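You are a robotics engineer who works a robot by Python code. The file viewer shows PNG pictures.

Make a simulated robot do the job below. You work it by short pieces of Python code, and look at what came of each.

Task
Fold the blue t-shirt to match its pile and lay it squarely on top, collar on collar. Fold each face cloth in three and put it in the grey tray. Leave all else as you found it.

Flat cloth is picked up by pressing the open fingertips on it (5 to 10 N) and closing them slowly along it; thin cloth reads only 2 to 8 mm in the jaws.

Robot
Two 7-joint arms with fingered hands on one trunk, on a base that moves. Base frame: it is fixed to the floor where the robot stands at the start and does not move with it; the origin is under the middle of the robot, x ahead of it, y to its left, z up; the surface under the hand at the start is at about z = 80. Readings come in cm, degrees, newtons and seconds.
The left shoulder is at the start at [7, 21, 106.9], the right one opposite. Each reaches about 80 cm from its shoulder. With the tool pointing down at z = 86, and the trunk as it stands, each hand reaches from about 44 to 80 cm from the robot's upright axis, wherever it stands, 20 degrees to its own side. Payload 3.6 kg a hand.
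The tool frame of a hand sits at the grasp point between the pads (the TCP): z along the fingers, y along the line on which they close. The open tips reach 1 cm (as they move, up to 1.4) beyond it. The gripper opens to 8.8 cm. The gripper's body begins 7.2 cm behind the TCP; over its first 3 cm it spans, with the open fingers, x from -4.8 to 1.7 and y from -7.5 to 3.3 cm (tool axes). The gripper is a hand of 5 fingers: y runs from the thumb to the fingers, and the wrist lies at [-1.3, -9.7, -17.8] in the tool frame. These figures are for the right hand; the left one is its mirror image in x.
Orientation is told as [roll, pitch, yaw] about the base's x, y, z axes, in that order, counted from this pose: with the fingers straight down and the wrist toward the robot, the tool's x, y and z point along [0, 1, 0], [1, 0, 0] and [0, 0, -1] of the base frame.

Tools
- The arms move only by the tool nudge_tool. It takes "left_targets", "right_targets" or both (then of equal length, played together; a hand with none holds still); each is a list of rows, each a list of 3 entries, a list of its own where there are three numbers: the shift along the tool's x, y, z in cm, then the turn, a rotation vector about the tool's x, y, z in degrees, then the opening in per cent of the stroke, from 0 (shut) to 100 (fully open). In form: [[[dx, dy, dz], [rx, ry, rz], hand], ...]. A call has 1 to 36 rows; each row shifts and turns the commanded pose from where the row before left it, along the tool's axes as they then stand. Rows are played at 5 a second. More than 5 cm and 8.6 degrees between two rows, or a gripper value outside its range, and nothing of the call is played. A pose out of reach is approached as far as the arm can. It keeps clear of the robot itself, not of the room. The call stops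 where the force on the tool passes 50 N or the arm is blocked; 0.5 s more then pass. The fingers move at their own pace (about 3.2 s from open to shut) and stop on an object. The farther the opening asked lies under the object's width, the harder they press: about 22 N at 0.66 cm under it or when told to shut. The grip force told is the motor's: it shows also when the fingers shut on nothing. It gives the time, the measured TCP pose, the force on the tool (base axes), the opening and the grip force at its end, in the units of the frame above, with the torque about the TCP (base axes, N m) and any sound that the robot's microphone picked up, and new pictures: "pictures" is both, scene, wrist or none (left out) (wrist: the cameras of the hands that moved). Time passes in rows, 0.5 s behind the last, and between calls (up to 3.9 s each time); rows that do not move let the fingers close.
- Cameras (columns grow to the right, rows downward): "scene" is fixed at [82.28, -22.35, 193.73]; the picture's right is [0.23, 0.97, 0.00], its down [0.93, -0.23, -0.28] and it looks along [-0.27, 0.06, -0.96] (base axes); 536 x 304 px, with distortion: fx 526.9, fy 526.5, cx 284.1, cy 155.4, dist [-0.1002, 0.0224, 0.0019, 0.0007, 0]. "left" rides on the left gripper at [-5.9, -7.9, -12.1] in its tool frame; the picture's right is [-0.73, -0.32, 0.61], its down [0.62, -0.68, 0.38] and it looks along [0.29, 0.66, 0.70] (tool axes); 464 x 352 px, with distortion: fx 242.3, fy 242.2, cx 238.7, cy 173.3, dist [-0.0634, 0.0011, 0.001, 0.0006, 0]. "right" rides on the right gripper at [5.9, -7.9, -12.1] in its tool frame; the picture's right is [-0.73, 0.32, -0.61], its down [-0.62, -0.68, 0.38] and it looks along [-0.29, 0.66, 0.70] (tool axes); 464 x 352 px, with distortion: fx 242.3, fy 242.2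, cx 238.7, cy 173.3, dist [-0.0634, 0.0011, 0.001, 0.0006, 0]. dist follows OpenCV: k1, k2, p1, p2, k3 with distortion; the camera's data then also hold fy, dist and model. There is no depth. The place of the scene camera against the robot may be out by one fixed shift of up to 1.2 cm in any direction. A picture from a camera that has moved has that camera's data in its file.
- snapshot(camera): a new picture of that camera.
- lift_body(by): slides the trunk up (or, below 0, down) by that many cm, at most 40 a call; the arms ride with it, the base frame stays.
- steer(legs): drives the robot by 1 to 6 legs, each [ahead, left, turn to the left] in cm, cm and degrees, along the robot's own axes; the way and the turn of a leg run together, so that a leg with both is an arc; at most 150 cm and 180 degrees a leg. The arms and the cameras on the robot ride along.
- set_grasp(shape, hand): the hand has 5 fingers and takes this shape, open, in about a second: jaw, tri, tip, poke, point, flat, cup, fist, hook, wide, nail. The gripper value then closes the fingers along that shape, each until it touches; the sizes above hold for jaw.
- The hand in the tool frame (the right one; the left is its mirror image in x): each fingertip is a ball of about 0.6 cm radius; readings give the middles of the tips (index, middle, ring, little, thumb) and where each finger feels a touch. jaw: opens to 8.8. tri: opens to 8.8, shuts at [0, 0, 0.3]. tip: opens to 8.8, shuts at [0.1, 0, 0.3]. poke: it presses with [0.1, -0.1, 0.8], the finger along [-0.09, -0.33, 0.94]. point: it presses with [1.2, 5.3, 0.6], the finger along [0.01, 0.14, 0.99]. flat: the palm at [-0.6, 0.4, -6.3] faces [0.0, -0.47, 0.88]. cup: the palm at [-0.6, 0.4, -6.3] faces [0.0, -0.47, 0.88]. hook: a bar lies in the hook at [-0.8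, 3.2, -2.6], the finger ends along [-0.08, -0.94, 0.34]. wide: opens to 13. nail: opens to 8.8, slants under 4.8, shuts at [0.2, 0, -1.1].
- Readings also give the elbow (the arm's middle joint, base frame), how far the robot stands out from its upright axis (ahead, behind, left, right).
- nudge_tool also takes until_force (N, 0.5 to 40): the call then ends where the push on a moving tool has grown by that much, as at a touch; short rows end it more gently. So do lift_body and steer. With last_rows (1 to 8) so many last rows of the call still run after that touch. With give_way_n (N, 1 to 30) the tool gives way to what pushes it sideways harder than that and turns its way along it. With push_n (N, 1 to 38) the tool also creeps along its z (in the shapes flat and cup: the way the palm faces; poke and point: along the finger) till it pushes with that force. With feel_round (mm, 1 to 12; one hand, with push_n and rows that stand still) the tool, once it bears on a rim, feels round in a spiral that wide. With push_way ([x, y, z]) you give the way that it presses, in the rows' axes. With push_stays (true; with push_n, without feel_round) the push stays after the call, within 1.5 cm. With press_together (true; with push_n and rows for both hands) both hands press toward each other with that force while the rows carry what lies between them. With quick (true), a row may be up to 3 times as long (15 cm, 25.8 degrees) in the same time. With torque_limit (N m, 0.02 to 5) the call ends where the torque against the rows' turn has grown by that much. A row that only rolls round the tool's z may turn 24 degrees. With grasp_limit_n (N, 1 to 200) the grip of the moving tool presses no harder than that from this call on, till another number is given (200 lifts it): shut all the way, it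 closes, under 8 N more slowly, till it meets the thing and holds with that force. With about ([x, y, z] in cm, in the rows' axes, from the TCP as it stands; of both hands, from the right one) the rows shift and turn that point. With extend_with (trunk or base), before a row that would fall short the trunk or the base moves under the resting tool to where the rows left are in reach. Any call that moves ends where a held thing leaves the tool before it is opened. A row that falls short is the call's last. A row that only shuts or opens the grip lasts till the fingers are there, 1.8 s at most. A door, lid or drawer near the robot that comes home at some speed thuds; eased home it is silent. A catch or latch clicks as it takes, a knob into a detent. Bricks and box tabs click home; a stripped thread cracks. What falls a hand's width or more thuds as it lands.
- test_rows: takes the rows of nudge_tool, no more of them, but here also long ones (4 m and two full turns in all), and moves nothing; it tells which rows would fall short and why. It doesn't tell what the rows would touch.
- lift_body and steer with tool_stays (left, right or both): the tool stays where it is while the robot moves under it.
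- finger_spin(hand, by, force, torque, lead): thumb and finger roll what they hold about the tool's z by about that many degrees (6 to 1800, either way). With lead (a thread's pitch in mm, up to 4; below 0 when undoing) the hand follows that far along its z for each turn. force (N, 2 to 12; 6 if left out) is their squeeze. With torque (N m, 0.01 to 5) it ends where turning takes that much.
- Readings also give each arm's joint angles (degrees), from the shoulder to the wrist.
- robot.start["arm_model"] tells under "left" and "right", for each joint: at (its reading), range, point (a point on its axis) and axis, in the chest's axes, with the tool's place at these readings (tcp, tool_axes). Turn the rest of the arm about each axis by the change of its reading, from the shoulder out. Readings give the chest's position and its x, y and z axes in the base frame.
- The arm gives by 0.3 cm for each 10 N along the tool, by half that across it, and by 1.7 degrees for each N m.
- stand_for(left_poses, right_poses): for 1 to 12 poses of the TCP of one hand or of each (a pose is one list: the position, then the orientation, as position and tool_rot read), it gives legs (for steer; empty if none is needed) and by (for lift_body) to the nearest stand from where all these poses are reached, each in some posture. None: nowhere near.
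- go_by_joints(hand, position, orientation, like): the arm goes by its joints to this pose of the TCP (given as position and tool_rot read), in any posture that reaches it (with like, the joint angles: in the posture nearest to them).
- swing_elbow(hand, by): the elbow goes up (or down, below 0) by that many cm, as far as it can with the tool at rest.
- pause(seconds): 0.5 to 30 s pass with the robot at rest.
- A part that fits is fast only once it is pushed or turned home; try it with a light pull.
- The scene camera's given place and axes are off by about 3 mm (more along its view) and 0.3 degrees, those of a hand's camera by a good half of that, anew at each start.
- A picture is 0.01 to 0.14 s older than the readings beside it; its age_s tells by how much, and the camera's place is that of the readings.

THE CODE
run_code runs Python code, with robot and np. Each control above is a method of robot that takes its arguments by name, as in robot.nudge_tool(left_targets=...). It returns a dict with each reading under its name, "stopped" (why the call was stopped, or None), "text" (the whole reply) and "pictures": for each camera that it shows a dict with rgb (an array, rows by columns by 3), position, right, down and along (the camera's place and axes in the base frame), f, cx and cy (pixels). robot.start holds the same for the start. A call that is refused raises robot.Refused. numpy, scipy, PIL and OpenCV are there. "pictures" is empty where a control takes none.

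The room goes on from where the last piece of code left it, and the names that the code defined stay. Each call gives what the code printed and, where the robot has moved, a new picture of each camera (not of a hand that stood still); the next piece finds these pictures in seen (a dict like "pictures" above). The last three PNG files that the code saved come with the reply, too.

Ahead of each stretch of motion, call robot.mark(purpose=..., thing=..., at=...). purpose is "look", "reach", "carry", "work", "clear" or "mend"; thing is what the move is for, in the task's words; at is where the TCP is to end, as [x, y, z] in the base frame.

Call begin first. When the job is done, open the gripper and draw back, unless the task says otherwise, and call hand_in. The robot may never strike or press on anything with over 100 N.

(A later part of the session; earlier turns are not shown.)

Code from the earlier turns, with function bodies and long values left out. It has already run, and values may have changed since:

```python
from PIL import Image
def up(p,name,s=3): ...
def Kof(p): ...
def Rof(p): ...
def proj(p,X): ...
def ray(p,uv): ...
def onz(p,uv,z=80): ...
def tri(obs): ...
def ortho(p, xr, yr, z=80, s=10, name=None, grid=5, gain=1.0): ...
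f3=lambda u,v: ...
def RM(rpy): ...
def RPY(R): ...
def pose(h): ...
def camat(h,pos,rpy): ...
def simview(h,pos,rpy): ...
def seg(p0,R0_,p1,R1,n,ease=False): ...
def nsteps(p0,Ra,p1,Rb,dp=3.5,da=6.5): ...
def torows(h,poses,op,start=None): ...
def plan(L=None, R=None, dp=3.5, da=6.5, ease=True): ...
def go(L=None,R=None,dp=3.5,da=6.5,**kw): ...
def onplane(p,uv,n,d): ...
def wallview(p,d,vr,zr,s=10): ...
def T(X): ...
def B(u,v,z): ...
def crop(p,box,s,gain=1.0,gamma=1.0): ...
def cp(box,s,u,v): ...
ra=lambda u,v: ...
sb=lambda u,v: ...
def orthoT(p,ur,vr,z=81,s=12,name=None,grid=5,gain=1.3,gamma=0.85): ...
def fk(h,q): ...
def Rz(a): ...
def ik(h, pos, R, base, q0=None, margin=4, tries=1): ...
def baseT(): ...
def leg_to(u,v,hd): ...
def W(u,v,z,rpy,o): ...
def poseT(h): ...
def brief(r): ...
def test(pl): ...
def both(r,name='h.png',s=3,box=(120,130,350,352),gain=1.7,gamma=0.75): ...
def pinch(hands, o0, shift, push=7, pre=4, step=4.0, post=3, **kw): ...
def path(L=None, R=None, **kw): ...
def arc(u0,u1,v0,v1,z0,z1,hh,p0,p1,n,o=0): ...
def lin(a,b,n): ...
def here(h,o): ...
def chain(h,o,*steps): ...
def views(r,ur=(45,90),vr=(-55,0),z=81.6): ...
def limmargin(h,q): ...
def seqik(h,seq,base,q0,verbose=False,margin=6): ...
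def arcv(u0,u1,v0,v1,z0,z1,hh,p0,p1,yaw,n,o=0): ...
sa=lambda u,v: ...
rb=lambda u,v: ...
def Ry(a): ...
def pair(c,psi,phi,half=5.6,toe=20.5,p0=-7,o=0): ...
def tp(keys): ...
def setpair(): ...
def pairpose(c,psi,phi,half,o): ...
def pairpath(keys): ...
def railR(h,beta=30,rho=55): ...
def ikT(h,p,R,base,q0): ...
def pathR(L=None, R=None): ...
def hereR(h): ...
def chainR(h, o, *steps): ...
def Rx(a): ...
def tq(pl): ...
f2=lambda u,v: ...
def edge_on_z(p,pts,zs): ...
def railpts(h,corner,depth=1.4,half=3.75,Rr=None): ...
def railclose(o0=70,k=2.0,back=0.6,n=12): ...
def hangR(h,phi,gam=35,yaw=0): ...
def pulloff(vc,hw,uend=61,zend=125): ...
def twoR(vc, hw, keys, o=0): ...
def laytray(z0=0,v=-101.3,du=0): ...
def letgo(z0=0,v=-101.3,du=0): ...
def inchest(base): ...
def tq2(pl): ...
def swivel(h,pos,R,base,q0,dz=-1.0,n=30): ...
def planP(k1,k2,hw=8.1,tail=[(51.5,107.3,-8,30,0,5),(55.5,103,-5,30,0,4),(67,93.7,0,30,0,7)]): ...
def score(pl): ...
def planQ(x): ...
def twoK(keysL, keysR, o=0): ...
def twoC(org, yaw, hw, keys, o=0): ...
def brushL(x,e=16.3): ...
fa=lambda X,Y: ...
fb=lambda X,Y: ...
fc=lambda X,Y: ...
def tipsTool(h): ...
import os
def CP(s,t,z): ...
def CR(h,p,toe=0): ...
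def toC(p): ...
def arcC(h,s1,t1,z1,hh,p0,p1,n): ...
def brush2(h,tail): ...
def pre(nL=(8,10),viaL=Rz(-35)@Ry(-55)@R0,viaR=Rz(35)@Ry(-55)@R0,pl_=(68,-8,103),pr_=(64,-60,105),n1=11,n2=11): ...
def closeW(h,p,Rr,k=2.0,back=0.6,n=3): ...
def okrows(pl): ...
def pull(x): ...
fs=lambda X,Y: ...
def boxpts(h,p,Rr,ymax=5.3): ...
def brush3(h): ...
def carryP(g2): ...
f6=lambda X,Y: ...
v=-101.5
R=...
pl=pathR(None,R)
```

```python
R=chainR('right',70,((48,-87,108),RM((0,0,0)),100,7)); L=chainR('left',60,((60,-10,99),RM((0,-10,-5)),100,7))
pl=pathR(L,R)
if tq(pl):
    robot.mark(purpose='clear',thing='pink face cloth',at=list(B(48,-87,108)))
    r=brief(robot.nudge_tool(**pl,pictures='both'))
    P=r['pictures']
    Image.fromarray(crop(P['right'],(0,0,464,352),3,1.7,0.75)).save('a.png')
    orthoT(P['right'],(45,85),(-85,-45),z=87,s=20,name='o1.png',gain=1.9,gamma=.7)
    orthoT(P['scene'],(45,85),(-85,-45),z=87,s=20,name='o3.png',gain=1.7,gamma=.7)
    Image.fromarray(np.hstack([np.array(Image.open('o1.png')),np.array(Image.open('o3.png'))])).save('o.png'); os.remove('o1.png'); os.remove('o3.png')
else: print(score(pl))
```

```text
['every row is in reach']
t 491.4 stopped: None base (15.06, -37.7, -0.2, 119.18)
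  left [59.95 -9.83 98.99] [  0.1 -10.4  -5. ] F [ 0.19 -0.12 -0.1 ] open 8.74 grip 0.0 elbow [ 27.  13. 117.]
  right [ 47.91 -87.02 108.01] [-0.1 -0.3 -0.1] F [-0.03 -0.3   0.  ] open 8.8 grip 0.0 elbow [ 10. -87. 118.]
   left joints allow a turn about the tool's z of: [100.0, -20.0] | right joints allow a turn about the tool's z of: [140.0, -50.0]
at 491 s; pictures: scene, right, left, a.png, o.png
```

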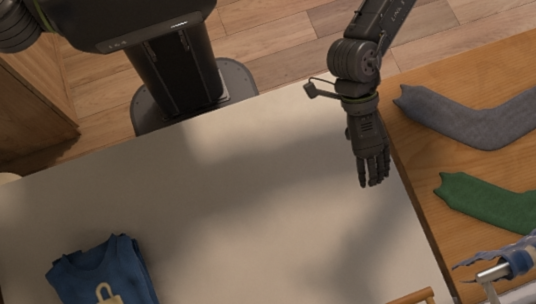

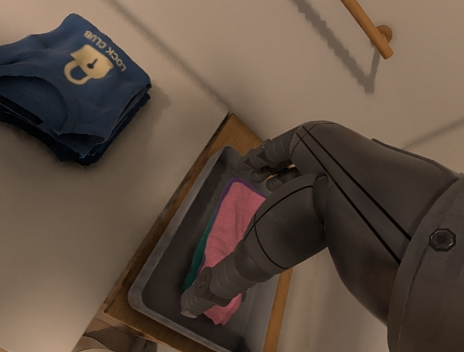

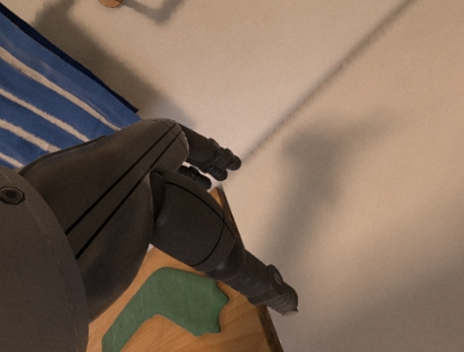

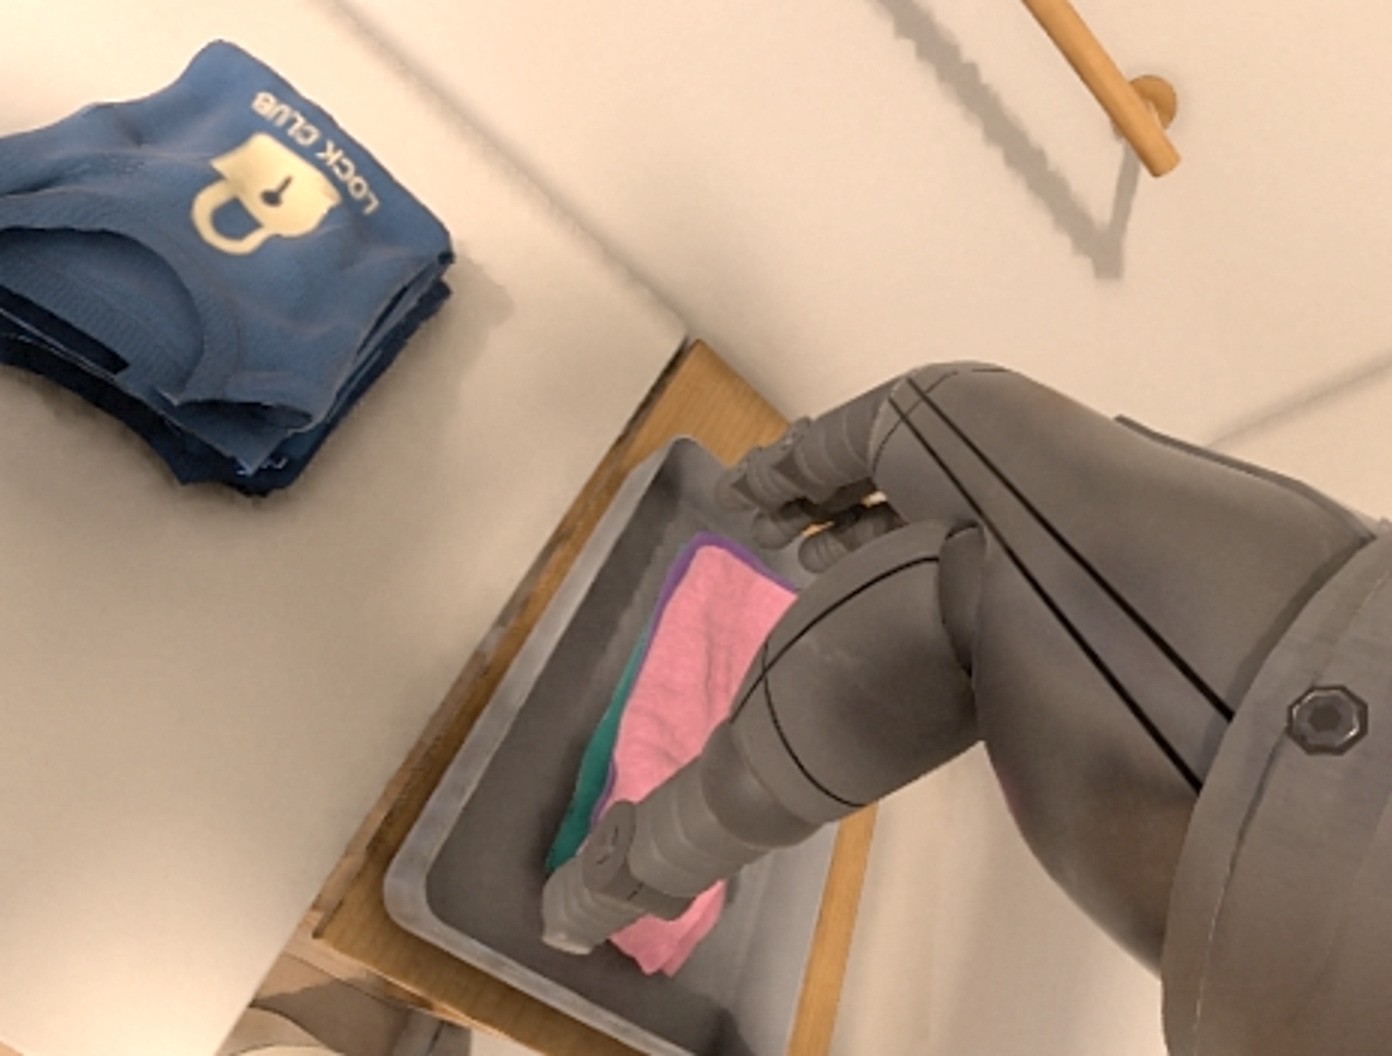

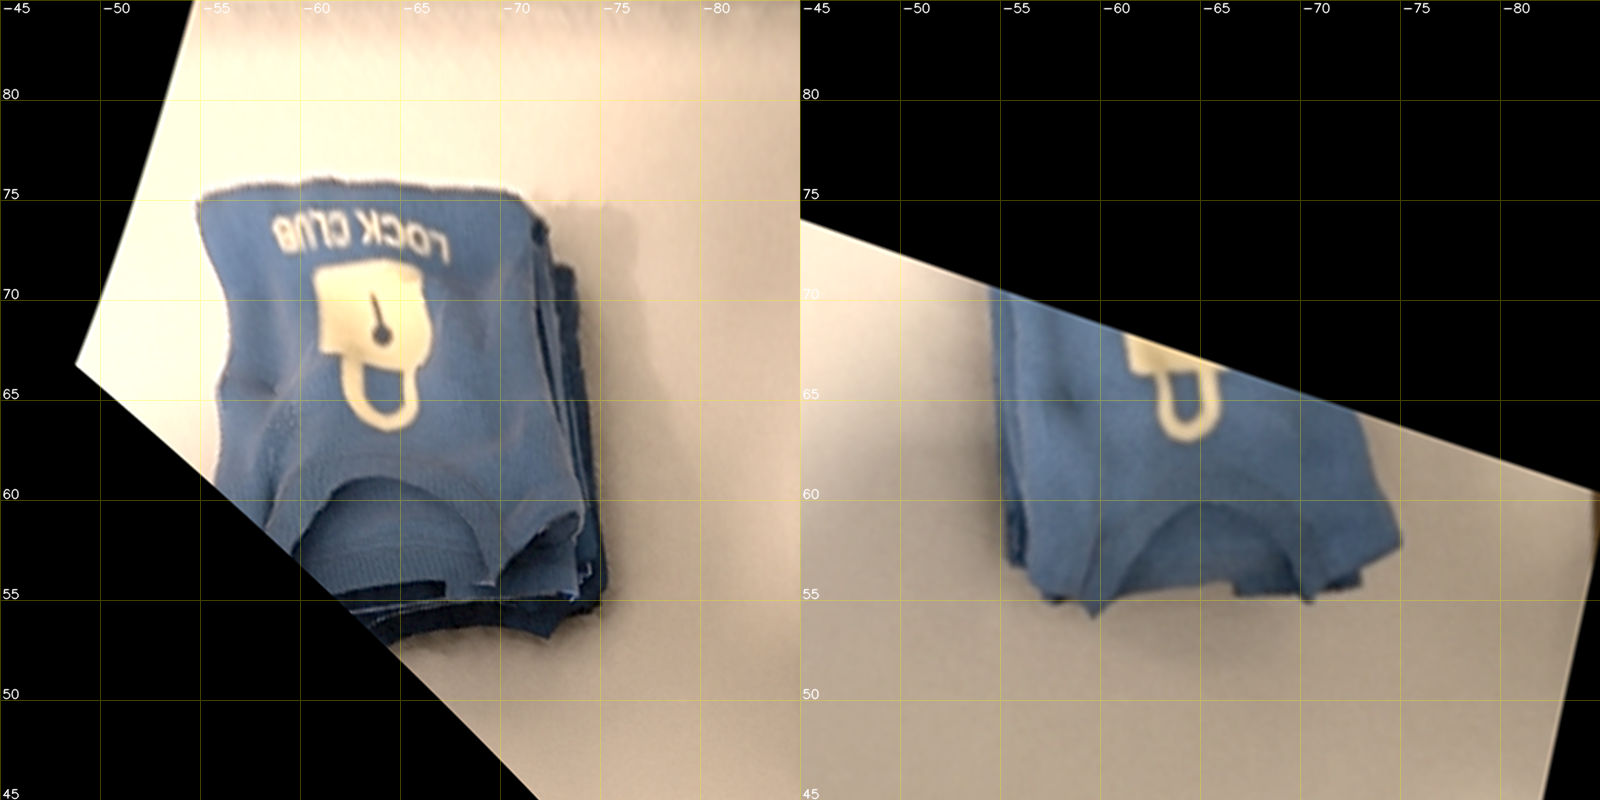

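Request:
hand_in()

```text
Handed in.
```

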